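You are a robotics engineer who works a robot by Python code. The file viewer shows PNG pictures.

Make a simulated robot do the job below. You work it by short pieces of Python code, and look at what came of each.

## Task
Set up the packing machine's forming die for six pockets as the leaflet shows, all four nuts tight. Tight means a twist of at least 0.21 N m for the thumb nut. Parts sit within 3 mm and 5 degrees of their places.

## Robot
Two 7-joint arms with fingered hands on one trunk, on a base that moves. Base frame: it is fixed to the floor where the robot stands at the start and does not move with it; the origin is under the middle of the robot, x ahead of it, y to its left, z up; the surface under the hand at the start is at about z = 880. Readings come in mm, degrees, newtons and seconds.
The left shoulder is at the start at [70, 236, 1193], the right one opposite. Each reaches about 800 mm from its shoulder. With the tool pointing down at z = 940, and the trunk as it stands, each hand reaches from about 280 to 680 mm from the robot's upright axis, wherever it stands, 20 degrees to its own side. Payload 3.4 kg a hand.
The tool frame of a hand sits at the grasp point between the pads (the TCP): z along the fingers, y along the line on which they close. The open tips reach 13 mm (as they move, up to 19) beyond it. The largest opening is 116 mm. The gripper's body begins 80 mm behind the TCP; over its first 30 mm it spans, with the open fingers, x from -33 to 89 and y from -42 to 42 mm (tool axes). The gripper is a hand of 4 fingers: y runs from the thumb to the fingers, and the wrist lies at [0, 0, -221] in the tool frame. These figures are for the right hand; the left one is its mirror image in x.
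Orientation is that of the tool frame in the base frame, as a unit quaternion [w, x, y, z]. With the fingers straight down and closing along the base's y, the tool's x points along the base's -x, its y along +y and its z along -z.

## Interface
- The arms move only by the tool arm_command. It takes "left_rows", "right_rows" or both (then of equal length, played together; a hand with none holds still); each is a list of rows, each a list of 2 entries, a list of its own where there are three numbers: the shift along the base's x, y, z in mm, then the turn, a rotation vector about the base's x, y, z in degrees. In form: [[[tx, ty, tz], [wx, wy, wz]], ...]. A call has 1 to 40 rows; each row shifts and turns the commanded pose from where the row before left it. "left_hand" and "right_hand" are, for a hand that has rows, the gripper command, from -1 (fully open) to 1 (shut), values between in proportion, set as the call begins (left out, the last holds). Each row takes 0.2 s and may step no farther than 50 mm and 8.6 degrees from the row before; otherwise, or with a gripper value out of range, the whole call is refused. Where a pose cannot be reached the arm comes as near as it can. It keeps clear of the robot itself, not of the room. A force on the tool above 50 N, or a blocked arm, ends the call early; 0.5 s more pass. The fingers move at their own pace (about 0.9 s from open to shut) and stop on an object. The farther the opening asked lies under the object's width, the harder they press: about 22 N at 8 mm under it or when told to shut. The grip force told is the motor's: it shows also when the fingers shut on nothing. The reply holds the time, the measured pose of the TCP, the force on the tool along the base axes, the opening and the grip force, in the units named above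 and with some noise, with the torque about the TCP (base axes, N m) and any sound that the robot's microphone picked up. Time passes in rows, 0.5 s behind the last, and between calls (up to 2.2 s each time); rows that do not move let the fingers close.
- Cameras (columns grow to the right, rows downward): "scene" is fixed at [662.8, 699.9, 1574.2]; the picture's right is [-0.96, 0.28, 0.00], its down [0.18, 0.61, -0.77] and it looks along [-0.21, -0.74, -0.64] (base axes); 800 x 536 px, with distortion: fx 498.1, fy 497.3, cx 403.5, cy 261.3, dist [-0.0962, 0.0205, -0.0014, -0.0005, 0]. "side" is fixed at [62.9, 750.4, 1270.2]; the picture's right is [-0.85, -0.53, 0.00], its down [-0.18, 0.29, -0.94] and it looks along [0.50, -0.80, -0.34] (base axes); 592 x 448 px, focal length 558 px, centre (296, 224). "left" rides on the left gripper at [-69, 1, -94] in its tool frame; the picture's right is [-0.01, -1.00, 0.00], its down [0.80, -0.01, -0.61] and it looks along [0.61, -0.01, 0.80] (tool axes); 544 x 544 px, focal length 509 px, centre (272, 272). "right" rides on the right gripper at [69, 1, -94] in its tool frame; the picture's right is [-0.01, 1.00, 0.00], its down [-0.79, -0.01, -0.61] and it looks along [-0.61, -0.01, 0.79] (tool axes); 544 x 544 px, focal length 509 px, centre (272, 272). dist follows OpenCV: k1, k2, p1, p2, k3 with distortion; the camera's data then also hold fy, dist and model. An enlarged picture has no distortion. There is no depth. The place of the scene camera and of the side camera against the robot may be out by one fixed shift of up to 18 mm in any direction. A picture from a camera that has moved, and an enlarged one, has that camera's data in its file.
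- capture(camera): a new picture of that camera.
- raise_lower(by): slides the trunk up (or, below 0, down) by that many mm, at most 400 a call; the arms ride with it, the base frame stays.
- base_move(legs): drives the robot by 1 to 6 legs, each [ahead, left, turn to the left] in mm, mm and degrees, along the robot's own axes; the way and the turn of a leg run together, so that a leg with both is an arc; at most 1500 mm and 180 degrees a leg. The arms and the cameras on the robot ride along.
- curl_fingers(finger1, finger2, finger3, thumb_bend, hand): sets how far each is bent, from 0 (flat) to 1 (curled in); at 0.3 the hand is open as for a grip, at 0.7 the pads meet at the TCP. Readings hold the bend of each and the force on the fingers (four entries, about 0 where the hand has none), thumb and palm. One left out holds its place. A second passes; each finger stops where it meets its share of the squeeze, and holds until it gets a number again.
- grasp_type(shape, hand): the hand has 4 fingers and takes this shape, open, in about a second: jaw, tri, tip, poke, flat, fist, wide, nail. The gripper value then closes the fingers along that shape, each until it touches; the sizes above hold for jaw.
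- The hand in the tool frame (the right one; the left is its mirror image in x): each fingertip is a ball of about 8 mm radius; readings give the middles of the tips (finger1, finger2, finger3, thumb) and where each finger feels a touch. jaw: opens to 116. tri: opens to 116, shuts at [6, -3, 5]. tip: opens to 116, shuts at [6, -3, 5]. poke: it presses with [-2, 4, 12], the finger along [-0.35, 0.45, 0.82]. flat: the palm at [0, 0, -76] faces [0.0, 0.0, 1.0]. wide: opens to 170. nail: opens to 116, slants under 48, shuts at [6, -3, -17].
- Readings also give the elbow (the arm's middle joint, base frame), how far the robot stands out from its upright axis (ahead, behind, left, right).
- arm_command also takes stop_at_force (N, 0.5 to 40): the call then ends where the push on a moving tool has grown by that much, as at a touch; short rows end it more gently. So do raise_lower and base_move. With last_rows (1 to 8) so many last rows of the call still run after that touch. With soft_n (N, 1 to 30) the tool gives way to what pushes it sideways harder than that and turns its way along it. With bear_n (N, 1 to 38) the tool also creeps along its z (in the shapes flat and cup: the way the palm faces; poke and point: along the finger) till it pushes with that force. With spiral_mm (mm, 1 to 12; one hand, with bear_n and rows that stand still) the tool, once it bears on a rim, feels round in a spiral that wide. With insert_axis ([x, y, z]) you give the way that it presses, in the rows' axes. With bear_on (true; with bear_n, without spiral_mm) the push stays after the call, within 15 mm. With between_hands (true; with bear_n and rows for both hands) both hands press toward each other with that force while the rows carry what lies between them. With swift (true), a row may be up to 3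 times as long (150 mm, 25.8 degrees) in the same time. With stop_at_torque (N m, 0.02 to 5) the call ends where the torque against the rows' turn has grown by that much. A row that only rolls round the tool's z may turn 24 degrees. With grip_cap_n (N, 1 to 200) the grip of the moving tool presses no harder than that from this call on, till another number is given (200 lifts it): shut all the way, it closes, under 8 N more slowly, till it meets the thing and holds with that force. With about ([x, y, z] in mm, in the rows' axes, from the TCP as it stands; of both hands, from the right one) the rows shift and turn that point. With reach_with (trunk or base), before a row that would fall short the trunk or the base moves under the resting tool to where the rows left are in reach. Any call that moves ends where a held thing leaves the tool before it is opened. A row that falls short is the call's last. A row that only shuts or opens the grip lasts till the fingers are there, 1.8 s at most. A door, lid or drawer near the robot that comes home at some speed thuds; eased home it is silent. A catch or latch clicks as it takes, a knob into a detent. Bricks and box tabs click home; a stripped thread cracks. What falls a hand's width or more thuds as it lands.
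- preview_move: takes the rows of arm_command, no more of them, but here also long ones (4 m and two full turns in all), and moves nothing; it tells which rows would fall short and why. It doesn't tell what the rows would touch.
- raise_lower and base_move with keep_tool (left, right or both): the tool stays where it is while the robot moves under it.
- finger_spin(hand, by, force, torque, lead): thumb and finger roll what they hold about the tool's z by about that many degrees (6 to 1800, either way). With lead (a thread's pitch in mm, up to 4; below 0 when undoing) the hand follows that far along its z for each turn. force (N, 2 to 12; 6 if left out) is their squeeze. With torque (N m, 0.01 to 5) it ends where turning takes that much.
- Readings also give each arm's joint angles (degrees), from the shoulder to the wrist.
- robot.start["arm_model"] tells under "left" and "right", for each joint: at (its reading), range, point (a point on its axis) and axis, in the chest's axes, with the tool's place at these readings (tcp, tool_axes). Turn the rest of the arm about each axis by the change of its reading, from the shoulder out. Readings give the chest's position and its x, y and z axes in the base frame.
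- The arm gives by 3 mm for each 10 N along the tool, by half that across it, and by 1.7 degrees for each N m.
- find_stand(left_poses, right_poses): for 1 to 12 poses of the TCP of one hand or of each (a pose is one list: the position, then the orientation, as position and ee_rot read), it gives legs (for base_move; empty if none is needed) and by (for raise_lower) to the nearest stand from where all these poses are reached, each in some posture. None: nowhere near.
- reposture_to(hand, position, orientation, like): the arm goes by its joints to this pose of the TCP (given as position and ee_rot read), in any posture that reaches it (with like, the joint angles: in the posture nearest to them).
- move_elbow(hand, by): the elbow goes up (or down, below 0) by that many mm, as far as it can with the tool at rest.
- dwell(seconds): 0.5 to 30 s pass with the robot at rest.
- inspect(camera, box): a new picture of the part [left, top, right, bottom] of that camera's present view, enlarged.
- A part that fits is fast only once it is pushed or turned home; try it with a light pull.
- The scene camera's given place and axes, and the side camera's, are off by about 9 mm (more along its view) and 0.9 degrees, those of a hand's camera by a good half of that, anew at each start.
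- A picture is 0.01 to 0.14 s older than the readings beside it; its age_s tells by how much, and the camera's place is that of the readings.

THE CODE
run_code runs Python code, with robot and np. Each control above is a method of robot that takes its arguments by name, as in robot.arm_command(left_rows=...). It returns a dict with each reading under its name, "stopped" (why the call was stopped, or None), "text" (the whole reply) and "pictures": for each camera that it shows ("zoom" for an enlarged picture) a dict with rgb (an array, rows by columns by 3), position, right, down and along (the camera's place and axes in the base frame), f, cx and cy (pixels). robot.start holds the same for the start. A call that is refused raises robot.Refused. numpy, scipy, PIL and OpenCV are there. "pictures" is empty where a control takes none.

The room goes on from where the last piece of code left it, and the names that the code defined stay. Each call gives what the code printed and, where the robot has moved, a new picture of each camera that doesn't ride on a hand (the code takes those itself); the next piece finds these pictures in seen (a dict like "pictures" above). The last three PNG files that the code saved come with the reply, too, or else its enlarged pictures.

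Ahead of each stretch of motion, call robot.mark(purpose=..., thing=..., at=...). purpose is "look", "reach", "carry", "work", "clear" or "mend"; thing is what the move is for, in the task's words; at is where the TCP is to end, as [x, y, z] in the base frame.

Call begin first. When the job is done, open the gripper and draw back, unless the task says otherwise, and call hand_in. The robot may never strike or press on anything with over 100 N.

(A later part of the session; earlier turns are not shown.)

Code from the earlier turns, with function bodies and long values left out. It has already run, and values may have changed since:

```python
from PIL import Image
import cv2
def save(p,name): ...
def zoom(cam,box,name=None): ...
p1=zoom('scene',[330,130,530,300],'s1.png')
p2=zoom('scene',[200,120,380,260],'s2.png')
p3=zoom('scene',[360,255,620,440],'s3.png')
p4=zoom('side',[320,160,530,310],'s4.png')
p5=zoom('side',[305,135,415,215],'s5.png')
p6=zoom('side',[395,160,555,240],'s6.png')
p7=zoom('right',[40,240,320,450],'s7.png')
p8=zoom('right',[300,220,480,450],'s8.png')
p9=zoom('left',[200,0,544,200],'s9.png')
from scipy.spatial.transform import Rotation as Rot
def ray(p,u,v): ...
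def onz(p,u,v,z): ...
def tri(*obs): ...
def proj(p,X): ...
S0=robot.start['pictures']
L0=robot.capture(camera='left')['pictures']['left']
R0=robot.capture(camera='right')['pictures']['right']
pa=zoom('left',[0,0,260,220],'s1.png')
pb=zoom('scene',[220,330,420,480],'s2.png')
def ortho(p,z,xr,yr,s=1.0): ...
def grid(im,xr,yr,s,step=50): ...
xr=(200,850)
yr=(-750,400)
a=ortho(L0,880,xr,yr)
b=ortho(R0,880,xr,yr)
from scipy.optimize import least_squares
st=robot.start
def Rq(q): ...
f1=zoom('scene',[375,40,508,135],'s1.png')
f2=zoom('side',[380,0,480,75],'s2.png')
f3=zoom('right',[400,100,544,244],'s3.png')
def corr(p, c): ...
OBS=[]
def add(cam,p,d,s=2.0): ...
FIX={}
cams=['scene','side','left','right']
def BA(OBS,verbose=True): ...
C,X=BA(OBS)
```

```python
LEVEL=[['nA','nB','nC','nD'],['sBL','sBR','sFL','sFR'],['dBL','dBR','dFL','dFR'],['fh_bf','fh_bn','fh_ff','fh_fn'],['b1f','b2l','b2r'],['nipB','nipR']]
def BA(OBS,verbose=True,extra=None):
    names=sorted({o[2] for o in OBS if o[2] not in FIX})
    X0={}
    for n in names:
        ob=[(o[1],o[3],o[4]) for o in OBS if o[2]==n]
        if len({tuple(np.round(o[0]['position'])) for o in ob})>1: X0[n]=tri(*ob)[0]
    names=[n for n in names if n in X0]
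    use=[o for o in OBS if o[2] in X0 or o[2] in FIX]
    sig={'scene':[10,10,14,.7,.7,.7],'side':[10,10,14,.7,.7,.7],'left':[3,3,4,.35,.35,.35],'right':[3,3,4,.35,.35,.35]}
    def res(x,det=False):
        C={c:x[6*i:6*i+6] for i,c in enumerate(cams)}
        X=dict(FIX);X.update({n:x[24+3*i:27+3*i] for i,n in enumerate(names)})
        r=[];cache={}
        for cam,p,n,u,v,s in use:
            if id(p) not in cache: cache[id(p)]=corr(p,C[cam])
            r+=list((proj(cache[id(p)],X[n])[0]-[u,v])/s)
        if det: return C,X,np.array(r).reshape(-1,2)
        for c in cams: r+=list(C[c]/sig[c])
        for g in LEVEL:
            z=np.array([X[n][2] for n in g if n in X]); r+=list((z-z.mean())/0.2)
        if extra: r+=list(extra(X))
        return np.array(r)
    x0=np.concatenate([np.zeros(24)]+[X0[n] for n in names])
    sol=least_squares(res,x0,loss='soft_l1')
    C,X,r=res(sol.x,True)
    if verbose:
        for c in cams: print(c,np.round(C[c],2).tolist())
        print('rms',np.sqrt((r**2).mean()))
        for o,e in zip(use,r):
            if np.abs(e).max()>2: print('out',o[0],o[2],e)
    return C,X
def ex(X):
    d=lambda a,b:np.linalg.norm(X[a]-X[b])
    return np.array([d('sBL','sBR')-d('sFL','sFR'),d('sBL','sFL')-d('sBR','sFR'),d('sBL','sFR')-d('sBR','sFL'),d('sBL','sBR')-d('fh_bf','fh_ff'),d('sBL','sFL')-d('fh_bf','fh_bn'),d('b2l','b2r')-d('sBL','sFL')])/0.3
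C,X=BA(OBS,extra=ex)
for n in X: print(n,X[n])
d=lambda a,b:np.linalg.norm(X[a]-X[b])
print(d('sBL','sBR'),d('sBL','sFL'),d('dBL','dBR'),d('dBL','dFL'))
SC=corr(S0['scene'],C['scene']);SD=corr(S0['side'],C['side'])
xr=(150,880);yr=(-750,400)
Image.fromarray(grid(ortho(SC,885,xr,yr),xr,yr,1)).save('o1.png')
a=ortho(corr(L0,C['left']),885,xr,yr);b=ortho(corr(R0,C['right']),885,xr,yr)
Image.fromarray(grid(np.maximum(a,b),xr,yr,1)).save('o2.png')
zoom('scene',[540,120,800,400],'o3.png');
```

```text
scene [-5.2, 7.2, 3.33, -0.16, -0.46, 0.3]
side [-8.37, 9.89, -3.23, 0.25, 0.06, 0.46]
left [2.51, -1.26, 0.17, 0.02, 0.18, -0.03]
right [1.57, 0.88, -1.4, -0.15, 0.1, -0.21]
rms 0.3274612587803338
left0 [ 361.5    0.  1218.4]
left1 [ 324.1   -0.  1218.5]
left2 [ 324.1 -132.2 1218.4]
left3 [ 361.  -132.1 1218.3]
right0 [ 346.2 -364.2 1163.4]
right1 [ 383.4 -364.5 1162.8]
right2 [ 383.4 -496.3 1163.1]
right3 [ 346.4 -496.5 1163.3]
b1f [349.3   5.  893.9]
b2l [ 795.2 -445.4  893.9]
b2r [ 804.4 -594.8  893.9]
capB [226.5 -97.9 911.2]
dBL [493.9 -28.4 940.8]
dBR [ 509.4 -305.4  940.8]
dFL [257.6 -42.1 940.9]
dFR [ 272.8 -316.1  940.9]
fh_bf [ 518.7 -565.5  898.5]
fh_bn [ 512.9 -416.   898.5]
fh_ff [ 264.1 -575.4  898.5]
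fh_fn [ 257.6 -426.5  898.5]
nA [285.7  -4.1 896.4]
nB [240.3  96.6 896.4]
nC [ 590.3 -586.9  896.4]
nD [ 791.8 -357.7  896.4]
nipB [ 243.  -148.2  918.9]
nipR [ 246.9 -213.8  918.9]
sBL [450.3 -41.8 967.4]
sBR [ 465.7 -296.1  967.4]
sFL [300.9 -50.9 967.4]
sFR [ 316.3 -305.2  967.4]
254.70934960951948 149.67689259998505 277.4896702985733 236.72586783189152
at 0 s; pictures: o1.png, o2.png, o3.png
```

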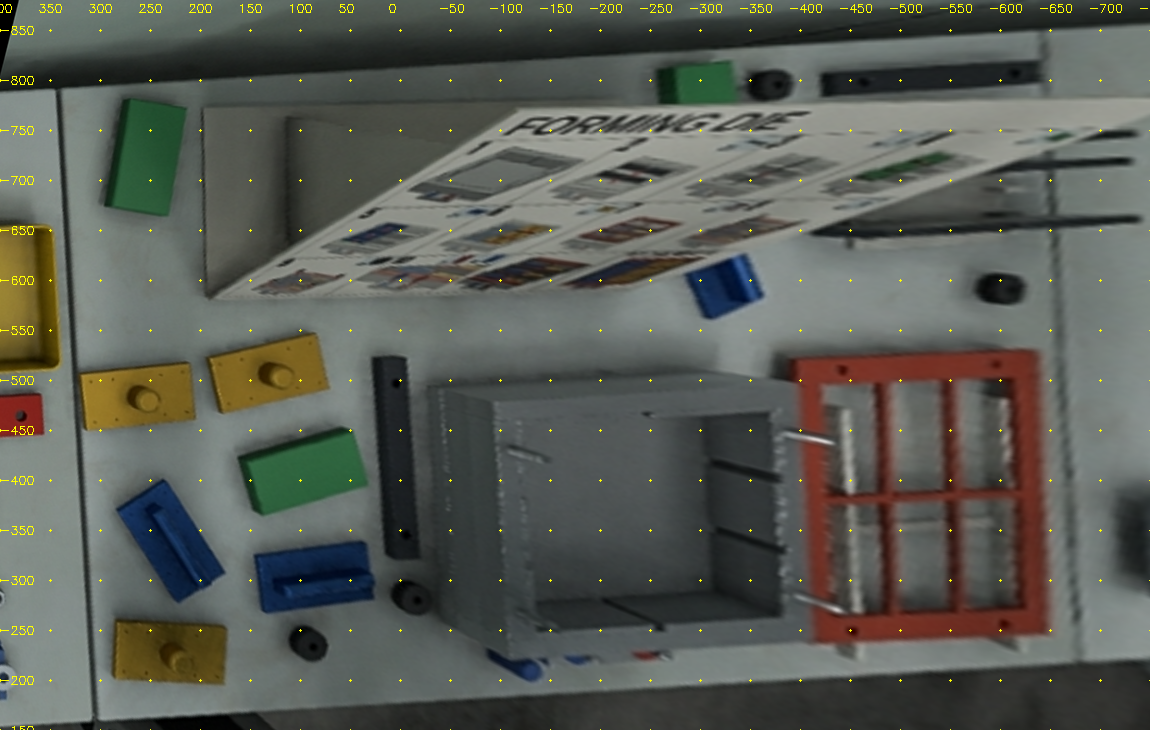

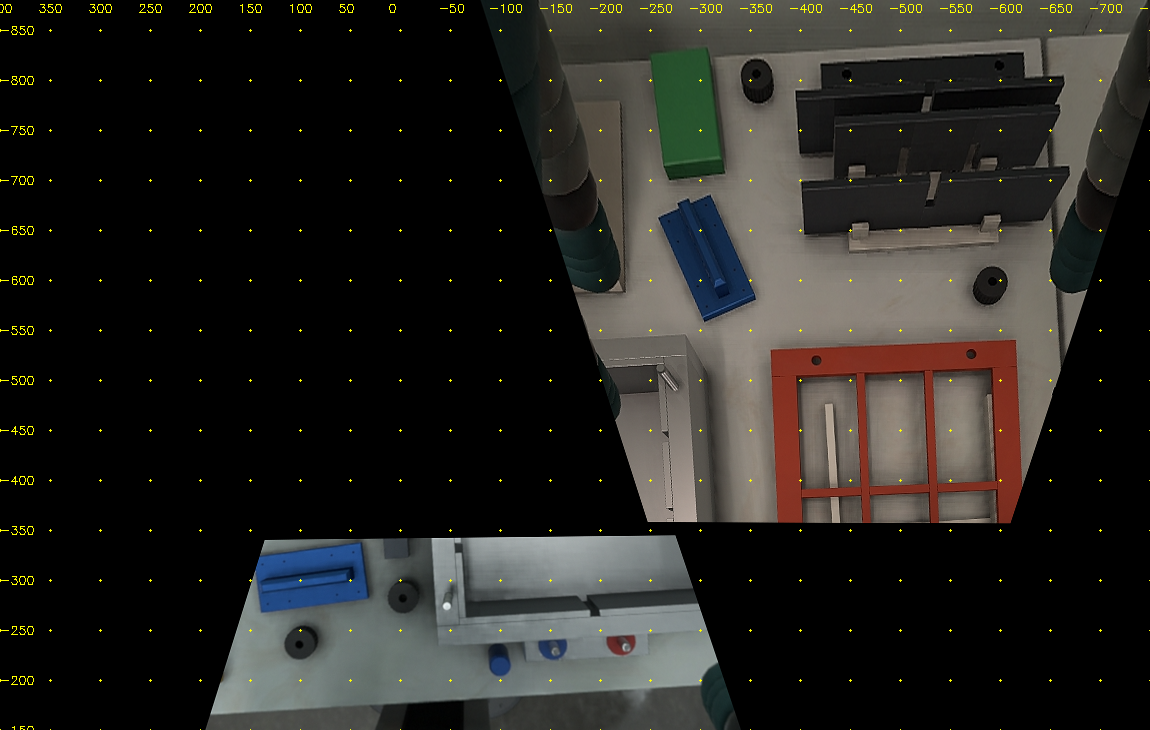

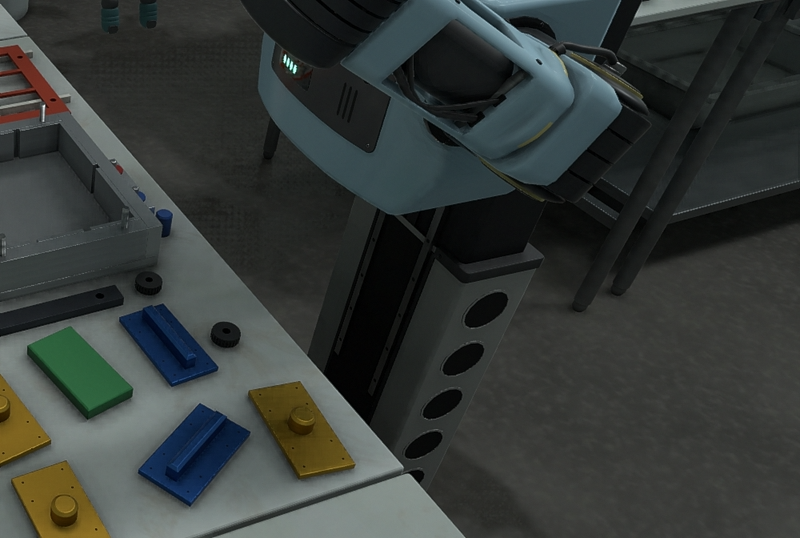

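```python
LC=corr(L0,C['left'])
def az(p,u,v):
    o,d=ray(p,u,v);return o,d
for (u,v) in [(182,197),(135,350),(290,193),(298,357),(205,195),(172,348),(263,193),(260,350)]:
    o,d=ray(LC,u,v);print((u,v),'y at x=0,-50,-100:',[round(float((o+d*(x-o[0])/d[0])[1]),1) for x in (50,0,-50,-100)],'z',[round(float((o+d*(x-o[0])/d[0])[2])) for x in (50,0,-50,-100)])
pz=corr(zoom('scene',[540,120,800,400]),C['scene'])
for (u,v) in [(465,282),(543,260),(436,258),(372,152),(272,97),(395,213)]:
    o,d=ray(pz,u,v);print((u,v),[np.round(o+d*(y-o[1])/d[1]).tolist() for y in (-100,0,70,100,130)])
zoom('side',[400,130,592,448],'o1.png');zoom('left',[100,150,400,450],'o2.png');zoom('scene',[540,300,800,536],'o3.png');
```

```text
(182, 197) y at x=0,-50,-100: [56.6, 73.8, 90.9, 108.1] z [664, 574, 485, 395]
(135, 350) y at x=0,-50,-100: [60.5, 78.2, 95.9, 113.6] z [967, 920, 872, 824]
(290, 193) y at x=0,-50,-100: [-100.1, -104.6, -109.0, -113.5] z [649, 557, 466, 374]
(298, 357) y at x=0,-50,-100: [-97.9, -102.1, -106.2, -110.3] z [975, 929, 882, 835]
(205, 195) y at x=0,-50,-100: [24.1, 36.7, 49.4, 62.0] z [657, 567, 476, 386]
(172, 348) y at x=0,-50,-100: [25.0, 37.8, 50.6, 63.4] z [964, 916, 868, 820]
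(263, 193) y at x=0,-50,-100: [-60.4, -59.4, -58.3, -57.3] z [650, 558, 467, 375]
(260, 350) y at x=0,-50,-100: [-61.2, -60.2, -59.3, -58.4] z [966, 918, 870, 822]
(465, 282) [[-305.0, -100.0, 668.0], [-183.0, 0.0, 780.0], [-98.0, 70.0, 859.0], [-62.0, 100.0, 893.0], [-25.0, 130.0, 926.0]]
(543, 260) [[-443.0, -100.0, 680.0], [-304.0, 0.0, 790.0], [-207.0, 70.0, 868.0], [-165.0, 100.0, 901.0], [-123.0, 130.0, 935.0]]
(436, 258) [[-230.0, -100.0, 733.0], [-118.0, 0.0, 837.0], [-39.0, 70.0, 910.0], [-5.0, 100.0, 941.0], [28.0, 130.0, 973.0]]
(372, 152) [[-58.0, -100.0, 947.0], [33.0, 0.0, 1025.0], [97.0, 70.0, 1079.0], [124.0, 100.0, 1102.0], [151.0, 130.0, 1125.0]]
(272, 97) [[107.0, -100.0, 1052.0], [177.0, 0.0, 1117.0], [226.0, 70.0, 1161.0], [247.0, 100.0, 1181.0], [268.0, 130.0, 1200.0]]
(395, 213) [[-127.0, -100.0, 836.0], [-28.0, 0.0, 928.0], [42.0, 70.0, 991.0], [72.0, 100.0, 1019.0], [101.0, 130.0, 1046.0]]
at 0 s; pictures: o1.png, o2.png, o3.png
```

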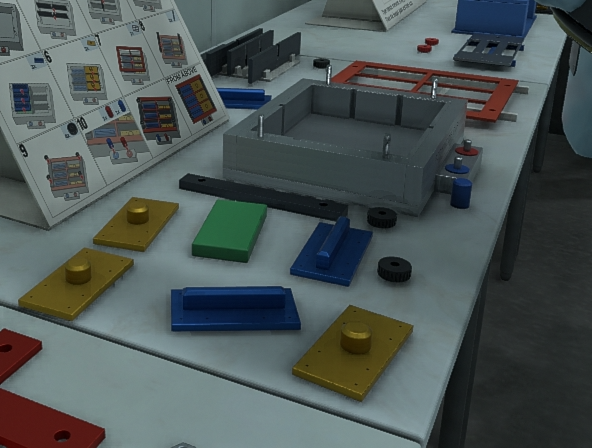

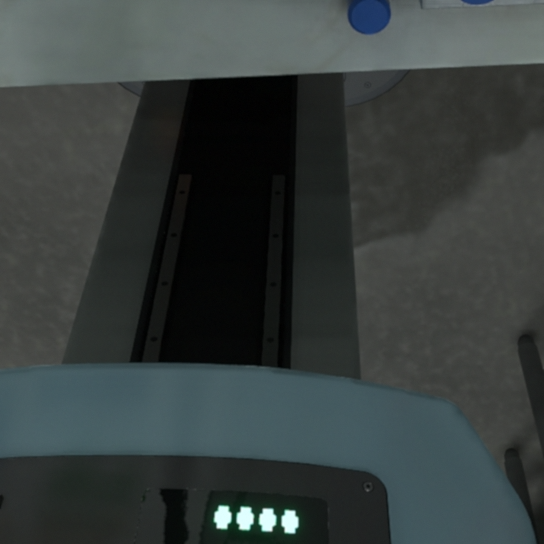

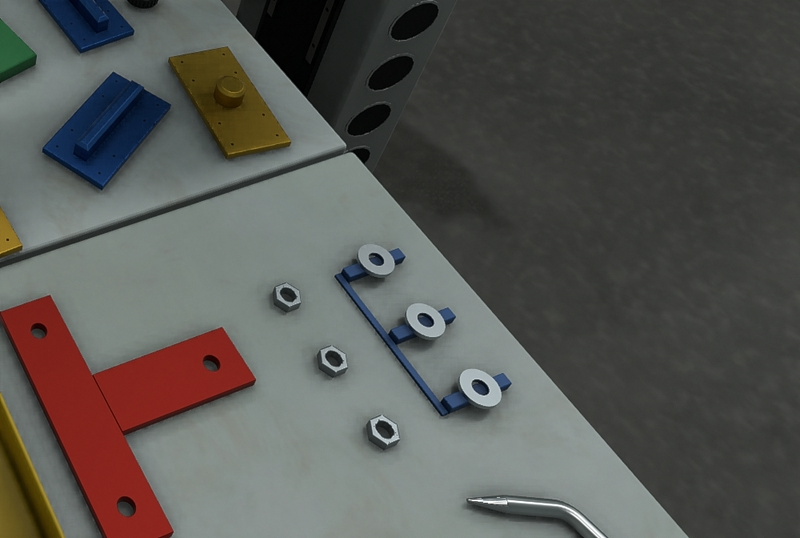

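```python
def cz(p,cam): return corr(p,C[cam])
Dc=np.mean([X[k] for k in ['sBL','sBR','sFL','sFR']],0)
v=(X['sBL']+X['sFL']-X['sBR']-X['sFR']);Dyaw=np.degrees(np.arctan2(-v[0],v[1]));print(Dc,Dyaw)
def Rz(a): return Rot.from_euler('z',a,degrees=True).as_matrix()
def toD(P): 
    q=Rz(-Dyaw)@(np.array(P)-[Dc[0],Dc[1],0]);return q
F3=cz(f3,'right')
for uv in [(312,68),(348,67),(303,120),(335,118),(245,430),(250,404),(283,403),(141,436),(130,512)]: print('R',uv,toD(onz(F3,*uv,941)))
P9=cz(p9,'left')
for uv in [(336,156),(355,154),(337,167),(355,166),(105,167),(93,168),(83,13),(96,13),(85,35),(98,35),(56,215)]: print('L',uv,toD(onz(P9,*uv,941)))
P1=cz(p1,'scene');P4=cz(p4,'side');P7=cz(p7,'right');P5=cz(p5,'side');P2=cz(p2,'scene');P8=cz(p8,'right');P3=cz(p3,'scene')
print('floor corner',tri((F3,303,291),(P4,204,154)))
print('floor corner',tri((P1,432,209),(P4,440,187)))
print('div1 +y top',tri((P7,503,288),(P5,240,207)));print('div1 -y top',tri((P7,23,308),(P5,425,105),(P2,364,91)))
print('div1 +y bot',tri((P7,500,222),(P5,245,301),(P2,429,295)))
print('cross +y top',tri((P7,444,364),(P5,158,177)));print('cross -y top',tri((P7,67,378),(P5,322,97),(P2,291,104)))
print('div2 +y top',tri((P7,508,391),(P5,77,186)));print('div2 -y top',tri((P7,72,408),(P5,282,91),(P2,255,107)))
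p10=zoom('side',[170,260,480,420],'o1.png');p11=zoom('side',[65,255,165,315],'o2.png');p12=zoom('right',[150,300,240,390],'o3.png')
```

```text
[ 383.3 -173.5  967.4] 3.485600398818109
R (312, 68) [  27.5 -119.9  941. ]
R (348, 67) [  27.7 -113.8  941. ]
R (303, 120) [  36.8 -119.7  941. ]
R (335, 118) [  36.8 -114.2  941. ]
R (245, 430) [  99.9 -119.5  941. ]
R (250, 404) [  94.  -119.5  941. ]
R (283, 403) [  94.2 -113.1  941. ]
R (141, 436) [  99.9 -139.5  941. ]
R (130, 512) [ 117.7 -139.4  941. ]
L (336, 156) [-95.    5.8 941. ]
L (355, 154) [-94.5  -2.9 941. ]
L (337, 167) [-100.2    4.8  941. ]
L (355, 166) [-100.2   -3.6  941. ]
L (105, 167) [-94.8 113.3 941. ]
L (93, 168) [-95. 119. 941.]
L (83, 13) [-29.4 118.9 941. ]
L (96, 13) [-29.6 113.5 941. ]
L (85, 35) [-37.8 118.7 941. ]
L (98, 35) [-38.1 113.1 941. ]
L (56, 215) [-117.   138.4  941. ]
floor corner (array([ 478.9, -265.8,  902.6]), [0.9, 0.9])
floor corner (array([ 306.7, -265.7,  910.3]), [3.0, 3.0])
div1 +y top (array([ 647.3, -404.1,  931.1]), [0.3, 0.3])
div1 -y top (array([ 660.8, -639.7,  930.4]), [0.8, 0.6, 1.0])
div1 +y bot (array([ 643.5, -404.3,  888.9]), [0.4, 0.8, 1.1])
cross +y top (array([ 703.9, -433. ,  931.3]), [0.0, 0.0])
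cross -y top (array([ 714.4, -631.1,  930.9]), [0.4, 0.6, 0.5])
div2 +y top (array([ 727.1, -399. ,  931.1]), [0.5, 0.5])
div2 -y top (array([ 739.8, -634.8,  930.6]), [0.5, 0.5, 0.1])
at 0 s; pictures: o1.png, o2.png, o3.png
```

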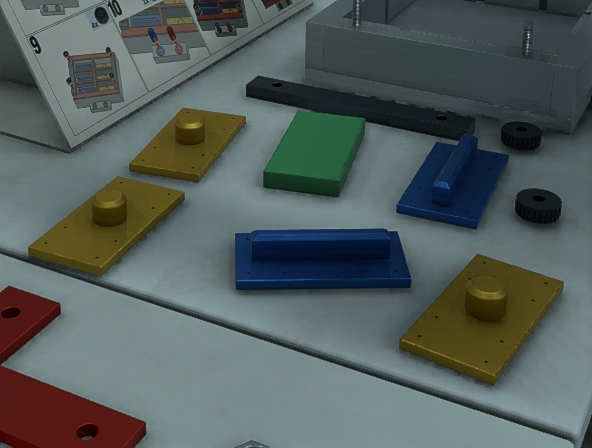

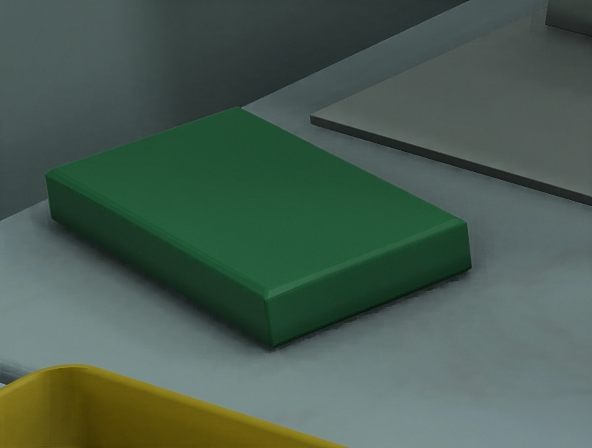

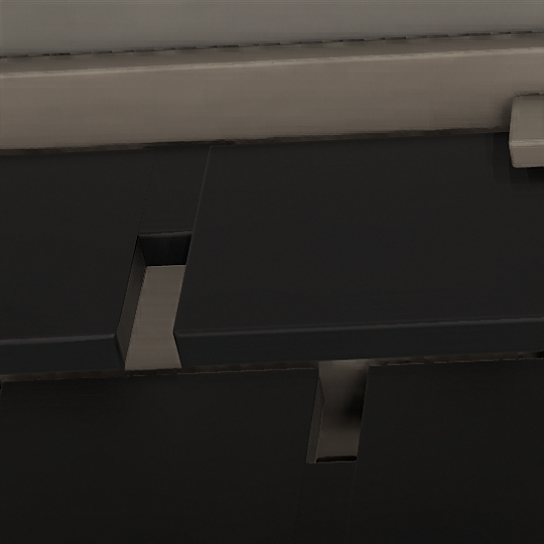

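```python
P10=cz(p10,'side');P11=cz(p11,'side');PB=cz(pb,'scene');PA=cz(pa,'left')
print('green1',[tri((P3,*a),(P10,*b)) for a,b in [((204,138),(298,112)),((273,106),(366,118)),((368,204),(339,180)),((300,238),(264,171))]])
print('green1 bot',tri((P3,300,251),(P10,264,186)),tri((P3,368,217),(P10,339,196)))
print('green3',[tri((PB,*a),(P11,*b)) for a,b in [((199,295),(240,107)),((442,273),(467,223)),((442,386),(268,298)),((184,411),(46,174))]])
print('green3 bot',tri((PB,442,402),(P11,273,348)))
print('leaflet',tri((SC,240,140),(SD,274,84)),tri((SC,250,279),(SD,117,110)),tri((SC,375,375),(SD,209,288)))
print('leaf base R',onz(cz(R0,'right'),490,273,884),onz(cz(R0,'right'),453,403,884))
def qpsi(psi,tilt=None):
    R=Rz(psi)@np.diag([-1.,1,-1])
    if tilt is not None: R=Rot.from_rotvec(np.radians(tilt)).as_matrix()@R
    return R
def toq(R):
    q=Rot.from_matrix(R).as_quat();return [float(q[3]),float(q[0]),float(q[1]),float(q[2])]
def test(stand,hand,P,psi):
    x,y,h=stand;Pp=Rz(-h)@(np.array(P,float)-[x,y,0])
    r=robot.find_stand(**{hand+'_poses':[list(map(float,Pp))+toq(qpsi(psi-h))]})
    return r['text']
for stand in [(85,-210,25)]:
    for n,h,P,psi in [('div1','right',(654,-522,925),-86.6),('div2','right',(733,-517,925),-86.6),('div2up','right',(733,-517,1000),-86.6),('slotF','right',(350,-175,935),-86.6),('slotFup','right',(350,-175,1020),-86.6),('cross','right',(383,-173,935),3.4),('g2','right',(755,-287,895),3),('bar2','right',(800,-520,895),-86),('nutD','right',(792,-358,895),-86),('pFL','right',(315,-120,955),-86.6),('pFL','left',(315,-120,955),93),('g1','left',(410,90,895),100)]:
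        print(stand,n,h,test(stand,h,P,psi))
```

```text
green1 [(array([452.8,  60.1, 895.9]), [0.8, 0.8]), (array([398.1,  45.7, 897.8]), [0.8, 0.8]), (array([370.2, 147.8, 896.5]), [0.6, 0.6]), (array([422.8, 163.6, 897. ]), [0.0, 0.0])]
green1 bot (array([422.3, 164.3, 885.2]), [0.1, 0.1]) (array([369.3, 148.5, 884.3]), [0.4, 0.4])
green3 [(array([769.8, 223.2, 897.5]), [0.1, 0.1]), (array([663.1, 241.8, 896.8]), [0.2, 0.2]), (array([672.2, 297.3, 897.5]), [0.3, 0.3]), (array([779.2, 278.4, 897.2]), [0.0, 0.0])]
green3 bot (array([673.6, 296.5, 883.4]), [0.1, 0.1])
leaflet (array([ 734.8, -219.5, 1146.5]), [0.7, 0.7]) (array([ 732.6,  195.2, 1145.9]), [0.5, 0.5]) (array([579.6, 192.6, 891.2]), [1.3, 1.3])
leaf base R [ 589.4 -223.3  884. ] [ 781.9 -217.3  884. ]
(85, -210, 25) div1 right legs: []
by: 0.0
(85, -210, 25) div2 right legs: [[0.0, -75.0, 0.0]]
by: 0.0
(85, -210, 25) div2up right legs: [[0.0, -75.0, 0.0]]
by: 0.0
(85, -210, 25) slotF right legs: []
by: 0.0
(85, -210, 25) slotFup right legs: []
by: 0.0
(85, -210, 25) cross right legs: []
by: 0.0
(85, -210, 25) g2 right legs: [[75.0, -75.0, 0.0]]
by: 0.0
(85, -210, 25) bar2 right legs: [[75.0, -75.0, 0.0]]
by: 0.0
(85, -210, 25) nutD right legs: [[75.0, -75.0, 0.0]]
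by: 0.0
(85, -210, 25) pFL right legs: []
by: 0.0
(85, -210, 25) pFL left legs: []
by: 0.0
(85, -210, 25) g1 left legs: []
by: 0.0
at 0 s; pictures: scene, side
```

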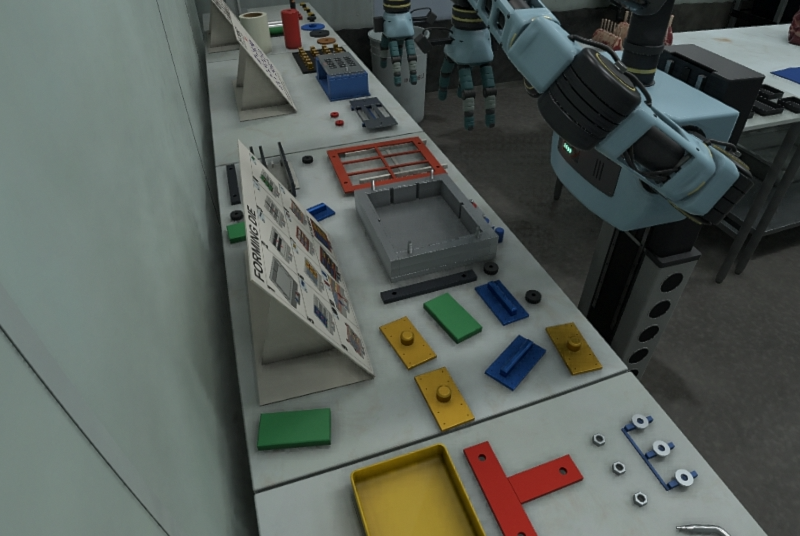

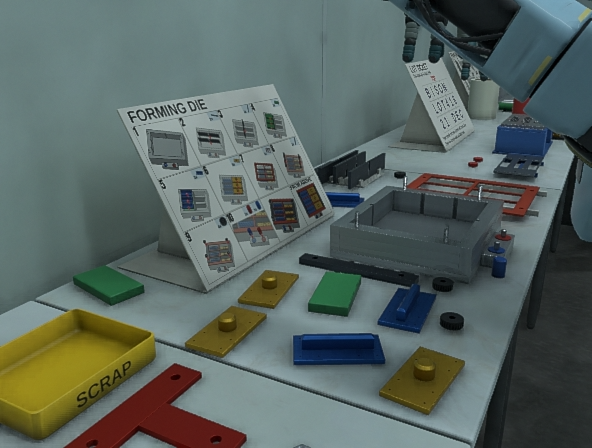

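```python
LAST=dict(robot.start)
def cur(h): return np.array(LAST[h+'_position'],float),Rq(LAST[h+'_ee_rot'])
def rowsto(P0,R0_,P1_,R1_):
    return [[list(map(float,np.array(P1_)-P0)),list(map(float,np.degrees(Rot.from_matrix(R1_@R0_.T).as_rotvec())))]]
def prev(h,P,psi,stand=(0,0,0),tilt=None):
    x,y,hd=stand;Pp=Rz(-hd)@(np.array(P,float)-[x,y,0])
    P0,R0_=cur(h)
    return robot.preview_move(**{h+'_rows':rowsto(P0,R0_,Pp,Rz(-hd)@qpsi(psi,tilt))})
for dd in [480,510,530,550,570,590]:
    r=prev('right',(70+dd*0.85,-236-dd*0.527,925),-110);print(dd,r['text'])
print(r.keys())
for dd in [480,510,530,550,570,590]:
    r=prev('right',(70+dd,-236,925),-87);print(dd,r['text'])
```

```text
480 every row is in reach
right fingertips at the last pose, as now bent (base frame): [[546.0, -491.0, 921.0], [533.0, -527.0, 921.0], [409.0, -482.0, 922.0], [422.0, -446.0, 922.0]]
510 every row is in reach
right fingertips at the last pose, as now bent (base frame): [[571.0, -507.0, 921.0], [558.0, -543.0, 921.0], [434.0, -498.0, 922.0], [447.0, -462.0, 922.0]]
530 every row is in reach
right fingertips at the last pose, as now bent (base frame): [[588.0, -518.0, 921.0], [575.0, -553.0, 921.0], [451.0, -508.0, 922.0], [464.0, -472.0, 922.0]]
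550 every row is in reach
right fingertips at the last pose, as now bent (base frame): [[605.0, -528.0, 921.0], [592.0, -564.0, 921.0], [468.0, -519.0, 922.0], [481.0, -483.0, 922.0]]
570 right hand would fall short: row 1 (row 1: joint 1, 2, 5 at its end (1 is at the shoulder); short by 18.0 mm and 6.0 degrees; another posture of the arm reaches the last pose; with reach_with the robot looks for a place from which the rows are in reach)
right fingertips at the last pose, as now bent (base frame): [[622.0, -539.0, 921.0], [609.0, -575.0, 921.0], [485.0, -529.0, 922.0], [498.0, -494.0, 922.0]]
590 right hand would fall short: row 1 (row 1: joint 1 at its end (1 is at the shoulder); short by 40.0 mm and 13.0 degrees; no clear posture reaches the last pose from here; it does with the base 100.0 mm ahead and 0.0 to the left; it does with the tool turned by [-5.0, -14.0, 0.0] degrees about the base axes; with reach_with the robot looks for a place from which the rows are in reach)
right fingertips at the last pose, as now bent (base frame): [[639.0, -549.0, 921.0], [626.0, -585.0, 921.0], [502.0, -540.0, 922.0], [515.0, -504.0, 922.0]]
dict_keys(['stopped', 'text', 'right hand would fall short', 'right fingertips at the last pose, as now bent (base frame)', 'pictures'])
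480 right hand would fall short: row 1 (row 1: joint 1, 2 at its end (1 is at the shoulder); short by 7.0 mm and 1.0 degrees; another posture of the arm reaches the last pose; with reach_with the robot looks for a place from which the rows are in reach)
right fingertips at the last pose, as now bent (base frame): [[614.0, -211.0, 921.0], [616.0, -249.0, 921.0], [484.0, -256.0, 922.0], [482.0, -218.0, 922.0]]
510 right hand would fall short: row 1 (row 1: joint 1, 2 at its end (1 is at the shoulder); short by 34.0 mm and 8.0 degrees; another posture of the arm reaches the last pose; with reach_with the robot looks for a place from which the rows are in reach)
right fingertips at the last pose, as now bent (base frame): [[644.0, -211.0, 921.0], [646.0, -249.0, 921.0], [514.0, -256.0, 922.0], [512.0, -218.0, 922.0]]
530 right hand would fall short: row 1 (row 1: joint 1, 2 at its end (1 is at the shoulder); short by 52.0 mm and 11.0 degrees; another posture of the arm reaches the last pose; with reach_with the robot looks for a place from which the rows are in reach)
right fingertips at the last pose, as now bent (base frame): [[664.0, -211.0, 921.0], [666.0, -249.0, 921.0], [534.0, -256.0, 922.0], [532.0, -218.0, 922.0]]
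550 right hand would fall short: row 1 (row 1: joint 1, 2 at its end (1 is at the shoulder); short by 71.0 mm and 15.0 degrees; another posture of the arm reaches the last pose; with reach_with the robot looks for a place from which the rows are in reach)
right fingertips at the last pose, as now bent (base frame): [[684.0, -211.0, 921.0], [686.0, -249.0, 921.0], [554.0, -256.0, 922.0], [552.0, -218.0, 922.0]]
570 right hand would fall short: row 1 (row 1: joint 1, 2 at its end (1 is at the shoulder); short by 89.0 mm and 19.0 degrees; another posture of the arm reaches the last pose; with reach_with the robot looks for a place from which the rows are in reach)
right fingertips at the last pose, as now bent (base frame): [[704.0, -211.0, 921.0], [706.0, -249.0, 921.0], [574.0, -256.0, 922.0], [572.0, -218.0, 922.0]]
590 right hand would fall short: row 1 (row 1: joint 1, 2 at its end (1 is at the shoulder); short by 108.0 mm and 22.0 degrees; no clear posture reaches the last pose from here; it does with the base 100.0 mm ahead and 0.0 to the left; it does with the tool turned by [1.0, -15.0, 0.0] degrees about the base axes; with reach_with the robot looks for a place from which the rows are in reach)
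right fingertips at the last pose, as now bent (base frame): [[724.0, -211.0, 921.0], [726.0, -249.0, 921.0], [594.0, -256.0, 922.0], [592.0, -218.0, 922.0]]
at 0 s; pictures: scene, side
```

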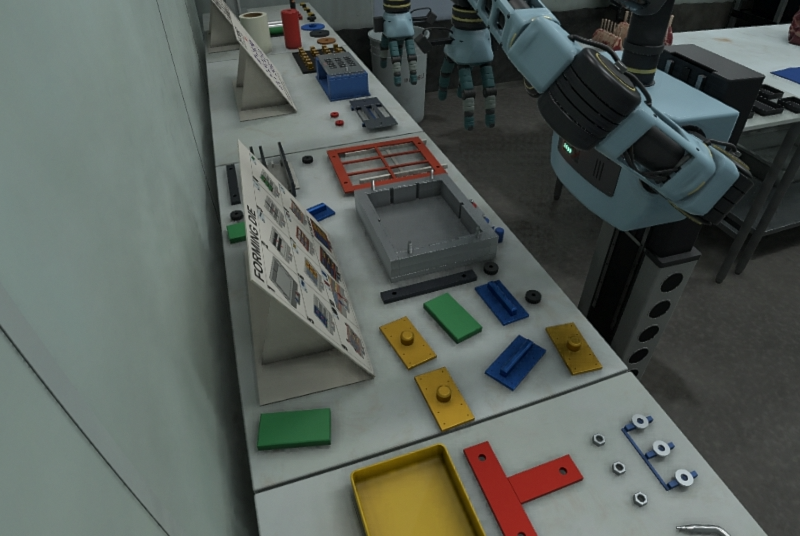

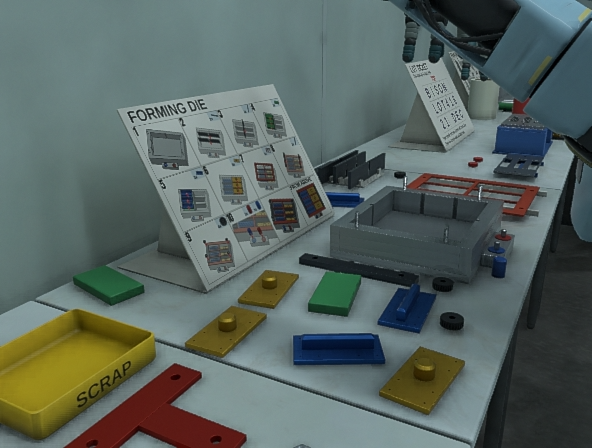

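```python
AM=robot.start['arm_model']
def rod(a,t):
    K=np.array([[0,-a[2],a[1]],[a[2],0,-a[0]],[-a[1],a[0],0]]);return np.eye(3)+np.sin(t)*K+(1-np.cos(t))*K@K
_A={h:dict(ax=[np.array(a)/np.linalg.norm(a) for a in AM[h]['axis']],pt=[np.array(a) for a in AM[h]['point']],at=np.array(AM[h]['at']),rg=np.array(AM[h]['range']),tcp=np.array(AM[h]['tcp']),R=np.array(AM[h]['tool_axes']).T) for h in AM}
def fk(h,q):
    m=_A[h];R=np.eye(3);t=np.zeros(3);pts=[]
    for i in range(7):
        pts.append(R@m['pt'][i]+t)
        Ri=rod(m['ax'][i],np.radians(q[i]-m['at'][i]));ti=m['pt'][i]-Ri@m['pt'][i]
        t=R@ti+t;R=R@Ri
    return R@m['tcp']+t,R@m['R'],pts
def ik(h,P,R,stand=(0,0,0),cz_=1193.7,q0=None,n=12,seed=0,elb=None):
    x,y,hd=stand;Pc=Rz(-hd)@(np.array(P,float)-[x,y,0])-[3.1,-1.1,cz_];Rc=Rz(-hd)@R
    m=_A[h];mid=m['rg'].mean(1);half=(m['rg'][:,1]-m['rg'][:,0])/2
    rng=np.random.default_rng(seed);out=[]
    def f(q):
        p,r,pts=fk(h,q)
        return np.concatenate([p-Pc,100*Rot.from_matrix(r@Rc.T).as_rotvec(),0.6*((q-mid)/half)**3])
    for k in range(n):
        s=np.array(q0,float) if (q0 is not None and k==0) else mid+half*rng.uniform(-.8,.8,7)
        s=np.clip(s,m['rg'][:,0]+1.1,m['rg'][:,1]-1.1)
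        sol=least_squares(f,s,bounds=(m['rg'][:,0]+1,m['rg'][:,1]-1),max_nfev=60)
        e=np.linalg.norm(sol.fun[:6])
        if e<1 and not any(np.abs(sol.x-o[0]).max()<15 for o in out):
            out.append((sol.x,np.min(half-np.abs(sol.x-mid)),fk(h,sol.x)[2][3]+[3.1,-1.1,cz_]))
    return sorted(out,key=lambda o:-o[1])
S1=(95,-220,25)
for n,P,psi in [('div1',(654,-522,925),-86.6),('div2',(733,-517,925),-86.6),('slotF',(350,-175,935),-86.6),('div2',(733,-517,925),93.4),('slotF',(350,-175,935),93.4),('cross',(383,-173,935),3.4),('g2',(755,-287,895),3)]:
    print(n,psi)
    for q,mg,e in ik('right',P,qpsi(psi),S1): print('   ',q,round(mg),e)
```

```text
div1 -86.6
    [ 10.8 101.  -28.   99.9  98.3 -71.7  26.4] 43 [  88.1 -506.1 1237.7]
    [-26.   77.9  26.1  99.9  79.3 -91.6  26. ] 23 [  74.1 -505.2 1143. ]
    [ 116.2   -1.1  122.8   99.9 -115.   -56.9  -61.8] 22 [ 323.  -253.8 1302. ]
    [  85.5   94.4  -94.3   99.8  -91.1   81.4 -153. ] 19 [  77.6 -510.  1192.1]
    [   8.7  101.7  -26.6   99.9  -81.    70.9 -153.7] 18 [  89.3 -505.4 1241.2]
    [-30.9 146.  -29.5  99.8 -15.5  37.6 171. ] 1 [ 203.9 -399.4 1370. ]
div2 -86.6
    [ 108.1    5.4  121.5   76.  -118.2  -64.6  -48.1] 26 [ 331.8 -285.  1264.5]
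    [ 43.8  73.9 -40.2  76.   77.7 -91.9  18.2] 23 [ 151.3 -492.8 1142.5]
    [ 91.7  -1.  101.   76.  -94.4 -79.9 -52.8] 22 [ 344.6 -258.4 1197.6]
    [  29.6   63.6  -13.3   76.    62.9 -101.6   14.7] 13 [ 157.9 -477.4 1098. ]
    [  60.9   77.2  -63.1   75.9  -95.5   87.  -161.1] 11 [ 151.4 -496.3 1164.7]
    [  46.5   74.7  -44.    75.9 -100.9   90.9 -161.6] 10 [ 151.2 -493.7 1146.9]
    [ -45.3  114.8   16.1   75.9  -63.2   65.3 -165.2] 7 [ 176.4 -480.  1261.1]
    [-46.  142.9 -17.9  75.9 -13.5  49.3 171. ] 1 [ 242.4 -406.8 1323.2]
slotF -86.6
    [ 86.2  34.1 -96.2 140.8 -98.4  87.1 -51.2] 3 [ 312.4 -364.8 1175.8]
    [  93.6   33.1 -101.7  140.9   84.4  -81.4  129.4] 3 [ 314.8 -361.1 1204.5]
div2 93.4
    [ 80.1  78.3 -86.9  75.9 -90.2  83.2  19.1] 32 [ 152.8 -497.2 1182.1]
    [-43.5 118.3  10.2  76.  -57.9  62.5  13. ] 23 [ 183.1 -473.4 1272.8]
    [ 80.5  -1.9  87.4  76.   99.6  90.  -52.3] 21 [ 341.5 -255.  1151.1]
    [  34.1   68.9  -24.    75.9 -109.8   97.    16.7] 18 [ 153.7 -486.2 1119.1]
    [  34.    68.9  -24.    76.    70.2  -97.  -163.3] 9 [ 153.6 -486.2 1119. ]
slotF 93.4
    [  75.3   34.4  -88.   140.8 -102.5   95.2  127.3] 3 [ 304.9 -366.1 1134.7]
    [ 117.4   25.3 -118.7  140.8  -85.6   61.   129.7] 3 [ 305.7 -329.2 1301.5]
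    [ 107.1   29.6 -111.5  140.8   89.7  -70.4  -50. ] 3 [ 313.4 -347.2 1258.5]
    [ 84.   34.2 -94.5 140.9  80.9 -88.8 -51.5] 3 [ 311.2 -365.5 1167.5]
    [ 167.7  -19.1 -139.1  140.8 -160.4  -18.3 -133. ] 2 [ 145.2 -127.5 1436.2]
cross 3.4
    [  84.5   38.5  -94.   137.3  -98.3   88.  -149.2] 7 [ 301.3 -382.9 1170.8]
    [ 105.    34.8 -111.   137.4   89.6  -72.6   32. ] 7 [ 304.8 -369.2 1247.4]
    [ 79.   38.6 -89.3 137.4  79.7 -92.   30.1] 7 [ 298.  -383.5 1151. ]
    [ 159.6  -12.2 -145.5  137.4   -5.4   19.2  153. ] 1 [ 184.  -161.  1433.6]
g2 3
    [  93.1   44.7 -111.1   65.7  -79.8   73.8  131.1] 36 [ 283.9 -408.7 1196.1]
    [ 83.   46.3 -93.4  65.7 -90.8  80.3 131.6] 35 [ 278.5 -413.1 1167.6]
    [ 78.9  46.3 -86.3  65.7  84.9 -82.9 -48.5] 32 [ 276.7 -413.2 1156.4]
    [  63.8   42.9  -59.4   65.7 -112.    92.8  129.1] 22 [ 271.8 -403.6 1112.3]
    [ 57.7  39.5 -47.   65.8  59.1 -97.5 -53.2] 18 [ 270.7 -393.2 1091.5]
    [ 101.9  -16.2  127.8   65.7 -116.8  -65.  -107.6] 7 [ 337.4 -180.6 1233. ]
    [ 64.3 -18.9  60.4  65.7 120.7  97.4  73.5] 4 [ 317.5 -170.4 1091.9]
at 0 s; pictures: none, as the robot has not moved
```

```python
import time
LOG=[]
def upd(r):
    for k,v in r.items():
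        if k not in('pictures','text'): LAST[k]=v
    LOG.append({k:v for k,v in r.items() if k!='pictures'})
    return r
def psi_of(R): return np.degrees(np.arctan2(-R[0,1],R[1,1]))
def show(h=None):
    for hh in ([h] if h else ['left','right']):
        P,R=cur(hh)
        print(hh,P,'psi %.2f'%psi_of(R),'tiltxy',np.round(np.degrees(R[:2,2]),2).tolist(),'F',LAST[hh+'_contact_force'],'T',LAST[hh+'_wrist_torque'],'w',LAST[hh+'_width'],'g',LAST[hh+'_gripper_force'],'q',np.round(LAST[hh+'_joint angles']).tolist())
    print('t',LAST['clock'],'stopped',LAST.get('stopped'),'base',LAST['robot x, y, heading'],'chest',LAST['chest position'])
def leg_to(x,y,hd):
    x0,y0,h0=LAST['robot x, y, heading'];d=(Rz(-h0)@[x-x0,y-y0,0])[:2];th=np.radians(hd-h0)
    if abs(th)<1e-4: return [float(d[0]),float(d[1]),0.]
    M=np.array([[np.sin(th),np.cos(th)-1],[1-np.cos(th),np.sin(th)]])/th
    a=np.linalg.solve(M,d);return [float(a[0]),float(a[1]),float(hd-h0)]
robot.mark(purpose='reach',thing='first long divider',at=[654,-522,925])
lg=leg_to(76,-217,20);print(lg)
r=upd(robot.base_move(legs=[lg]));print(r['text']);show()
R1=r['pictures'].get('right') or robot.capture(camera='right')['pictures']['right'];L1=robot.capture(camera='left')['pictures']['left']
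save(R1,'o1.png');save(L1,'o2.png')
```

```text
[38.10732618402087, -229.6313528257071, 19.8]
clock: 2.4
left_position: [421.8, -166.1, 1222.5]
left_ee_rot: [-0.002, -0.171, 0.985, 0.001]
left_contact_force: [-0.5, 0.6, -0.7]
left_wrist_torque: [0.01, 0.02, -0.01]
left_width: 115.8
left_gripper_force: 0.0
left_shape: jaw
left_bend: [0.3, 0.3, 0.3, 0.3]
left_finger forces: [0.0, 0.1, 0.0, 0.0, 0.0, 0.1]
left_fingertips: [[-19.0, 66.1, 5.0], [18.4, 66.1, 5.0], [18.6, -66.1, 4.8], [-18.3, -66.0, 4.8]]
left_joint angles: [120.8, 2.5, -76.1, 81.4, -60.4, 107.7, -2.6]
left_elbow: [285.9, 89.3, 1337.2]
right_position: [564.6, -501.8, 1168.9]
right_ee_rot: [-0.002, -0.17, 0.985, 0.001]
right_contact_force: [0.1, 0.1, 0.3]
right_wrist_torque: [0.01, 0.02, 0.01]
right_width: 115.8
right_gripper_force: 0.0
right_shape: jaw
right_bend: [0.3, 0.3, 0.3, 0.3]
right_finger forces: [0.1, 0.0, 0.0, 0.0, 0.0, 0.0]
right_fingertips: [[18.1, 66.2, 4.9], [-19.1, 65.9, 5.4], [-18.9, -65.9, 4.8], [18.1, -66.1, 4.7]]
right_joint angles: [8.9, 108.4, 14.4, 103.8, 114.4, -107.4, -71.6]
right_elbow: [320.3, -655.2, 1289.1]
trunk travel left (down, up): [-700.0, 240.0]
robot x, y, heading: [76.2, -220.0, 19.7]
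stands out: [439.0, 263.0, 292.0, 565.0]
chest position: [79.2, -220.7, 1193.9]
chest axes: [[0.9415, 0.3369, -0.0024], [-0.3369, 0.9415, 0.0029], [0.0032, -0.0019, 1.0]]
left [ 421.8 -166.1 1222.5] psi 19.70 tiltxy [-0.25, 0.07] F [-0.5, 0.6, -0.7] T [0.01, 0.02, -0.01] w 115.8 g 0.0 q [121.0, 2.0, -76.0, 81.0, -60.0, 108.0, -3.0]
right [ 564.6 -501.8 1168.9] psi 19.58 tiltxy [-0.25, 0.07] F [0.1, 0.1, 0.3] T [0.01, 0.02, 0.01] w 115.8 g 0.0 q [9.0, 108.0, 14.0, 104.0, 114.0, -107.0, -72.0]
t 2.4 stopped None base [76.2, -220.0, 19.7] chest [79.2, -220.7, 1193.9]
at 2 s; pictures: scene, side, o1.png, o2.png
```

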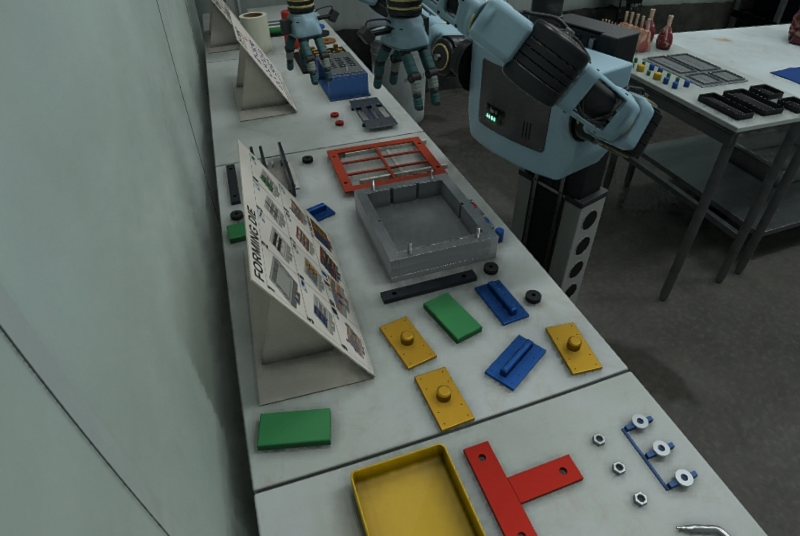

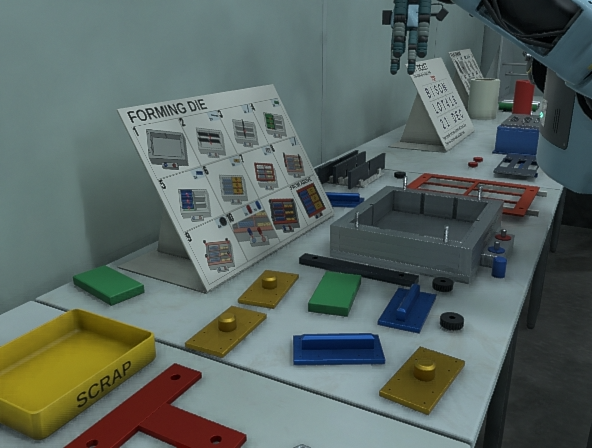

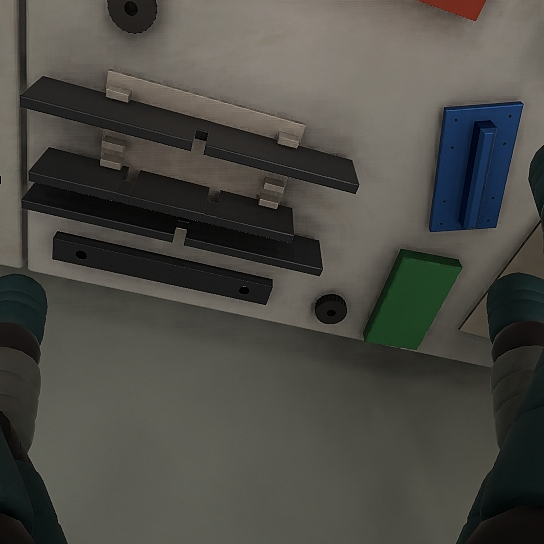

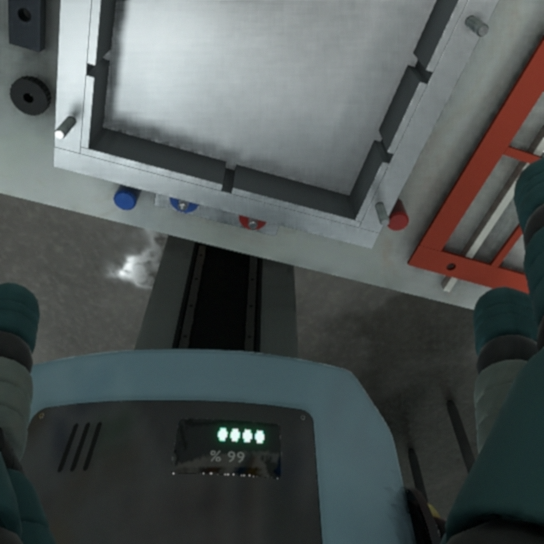

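```python
q1=zoom('right',[10,0,200,190],'o1.png');q2=zoom('right',[10,130,200,320],'o2.png');q3=zoom('right',[200,120,410,330],'o3.png')
```

```text
at 2 s; pictures: o1.png, o2.png, o3.png
```

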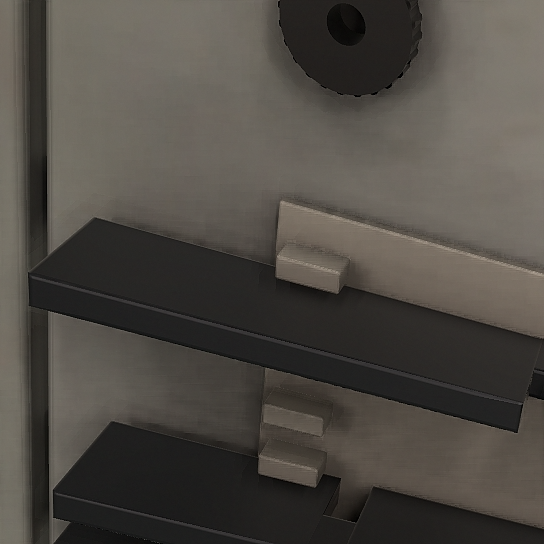

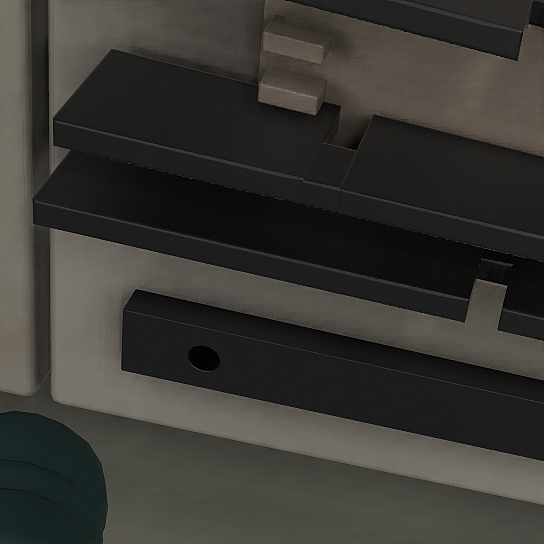

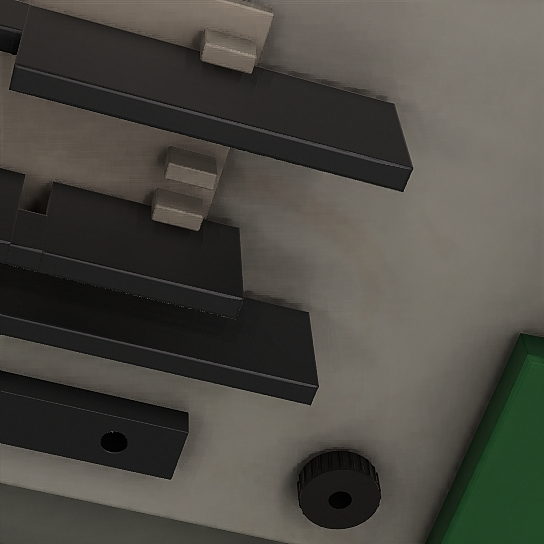

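```python
q4=zoom('left',[0,0,270,270],'o1.png');q5=zoom('left',[220,0,510,290],'o2.png');q6=zoom('right',[300,90,544,360],'o3.png')
```

```text
at 2 s; pictures: o1.png, o2.png, o3.png
```

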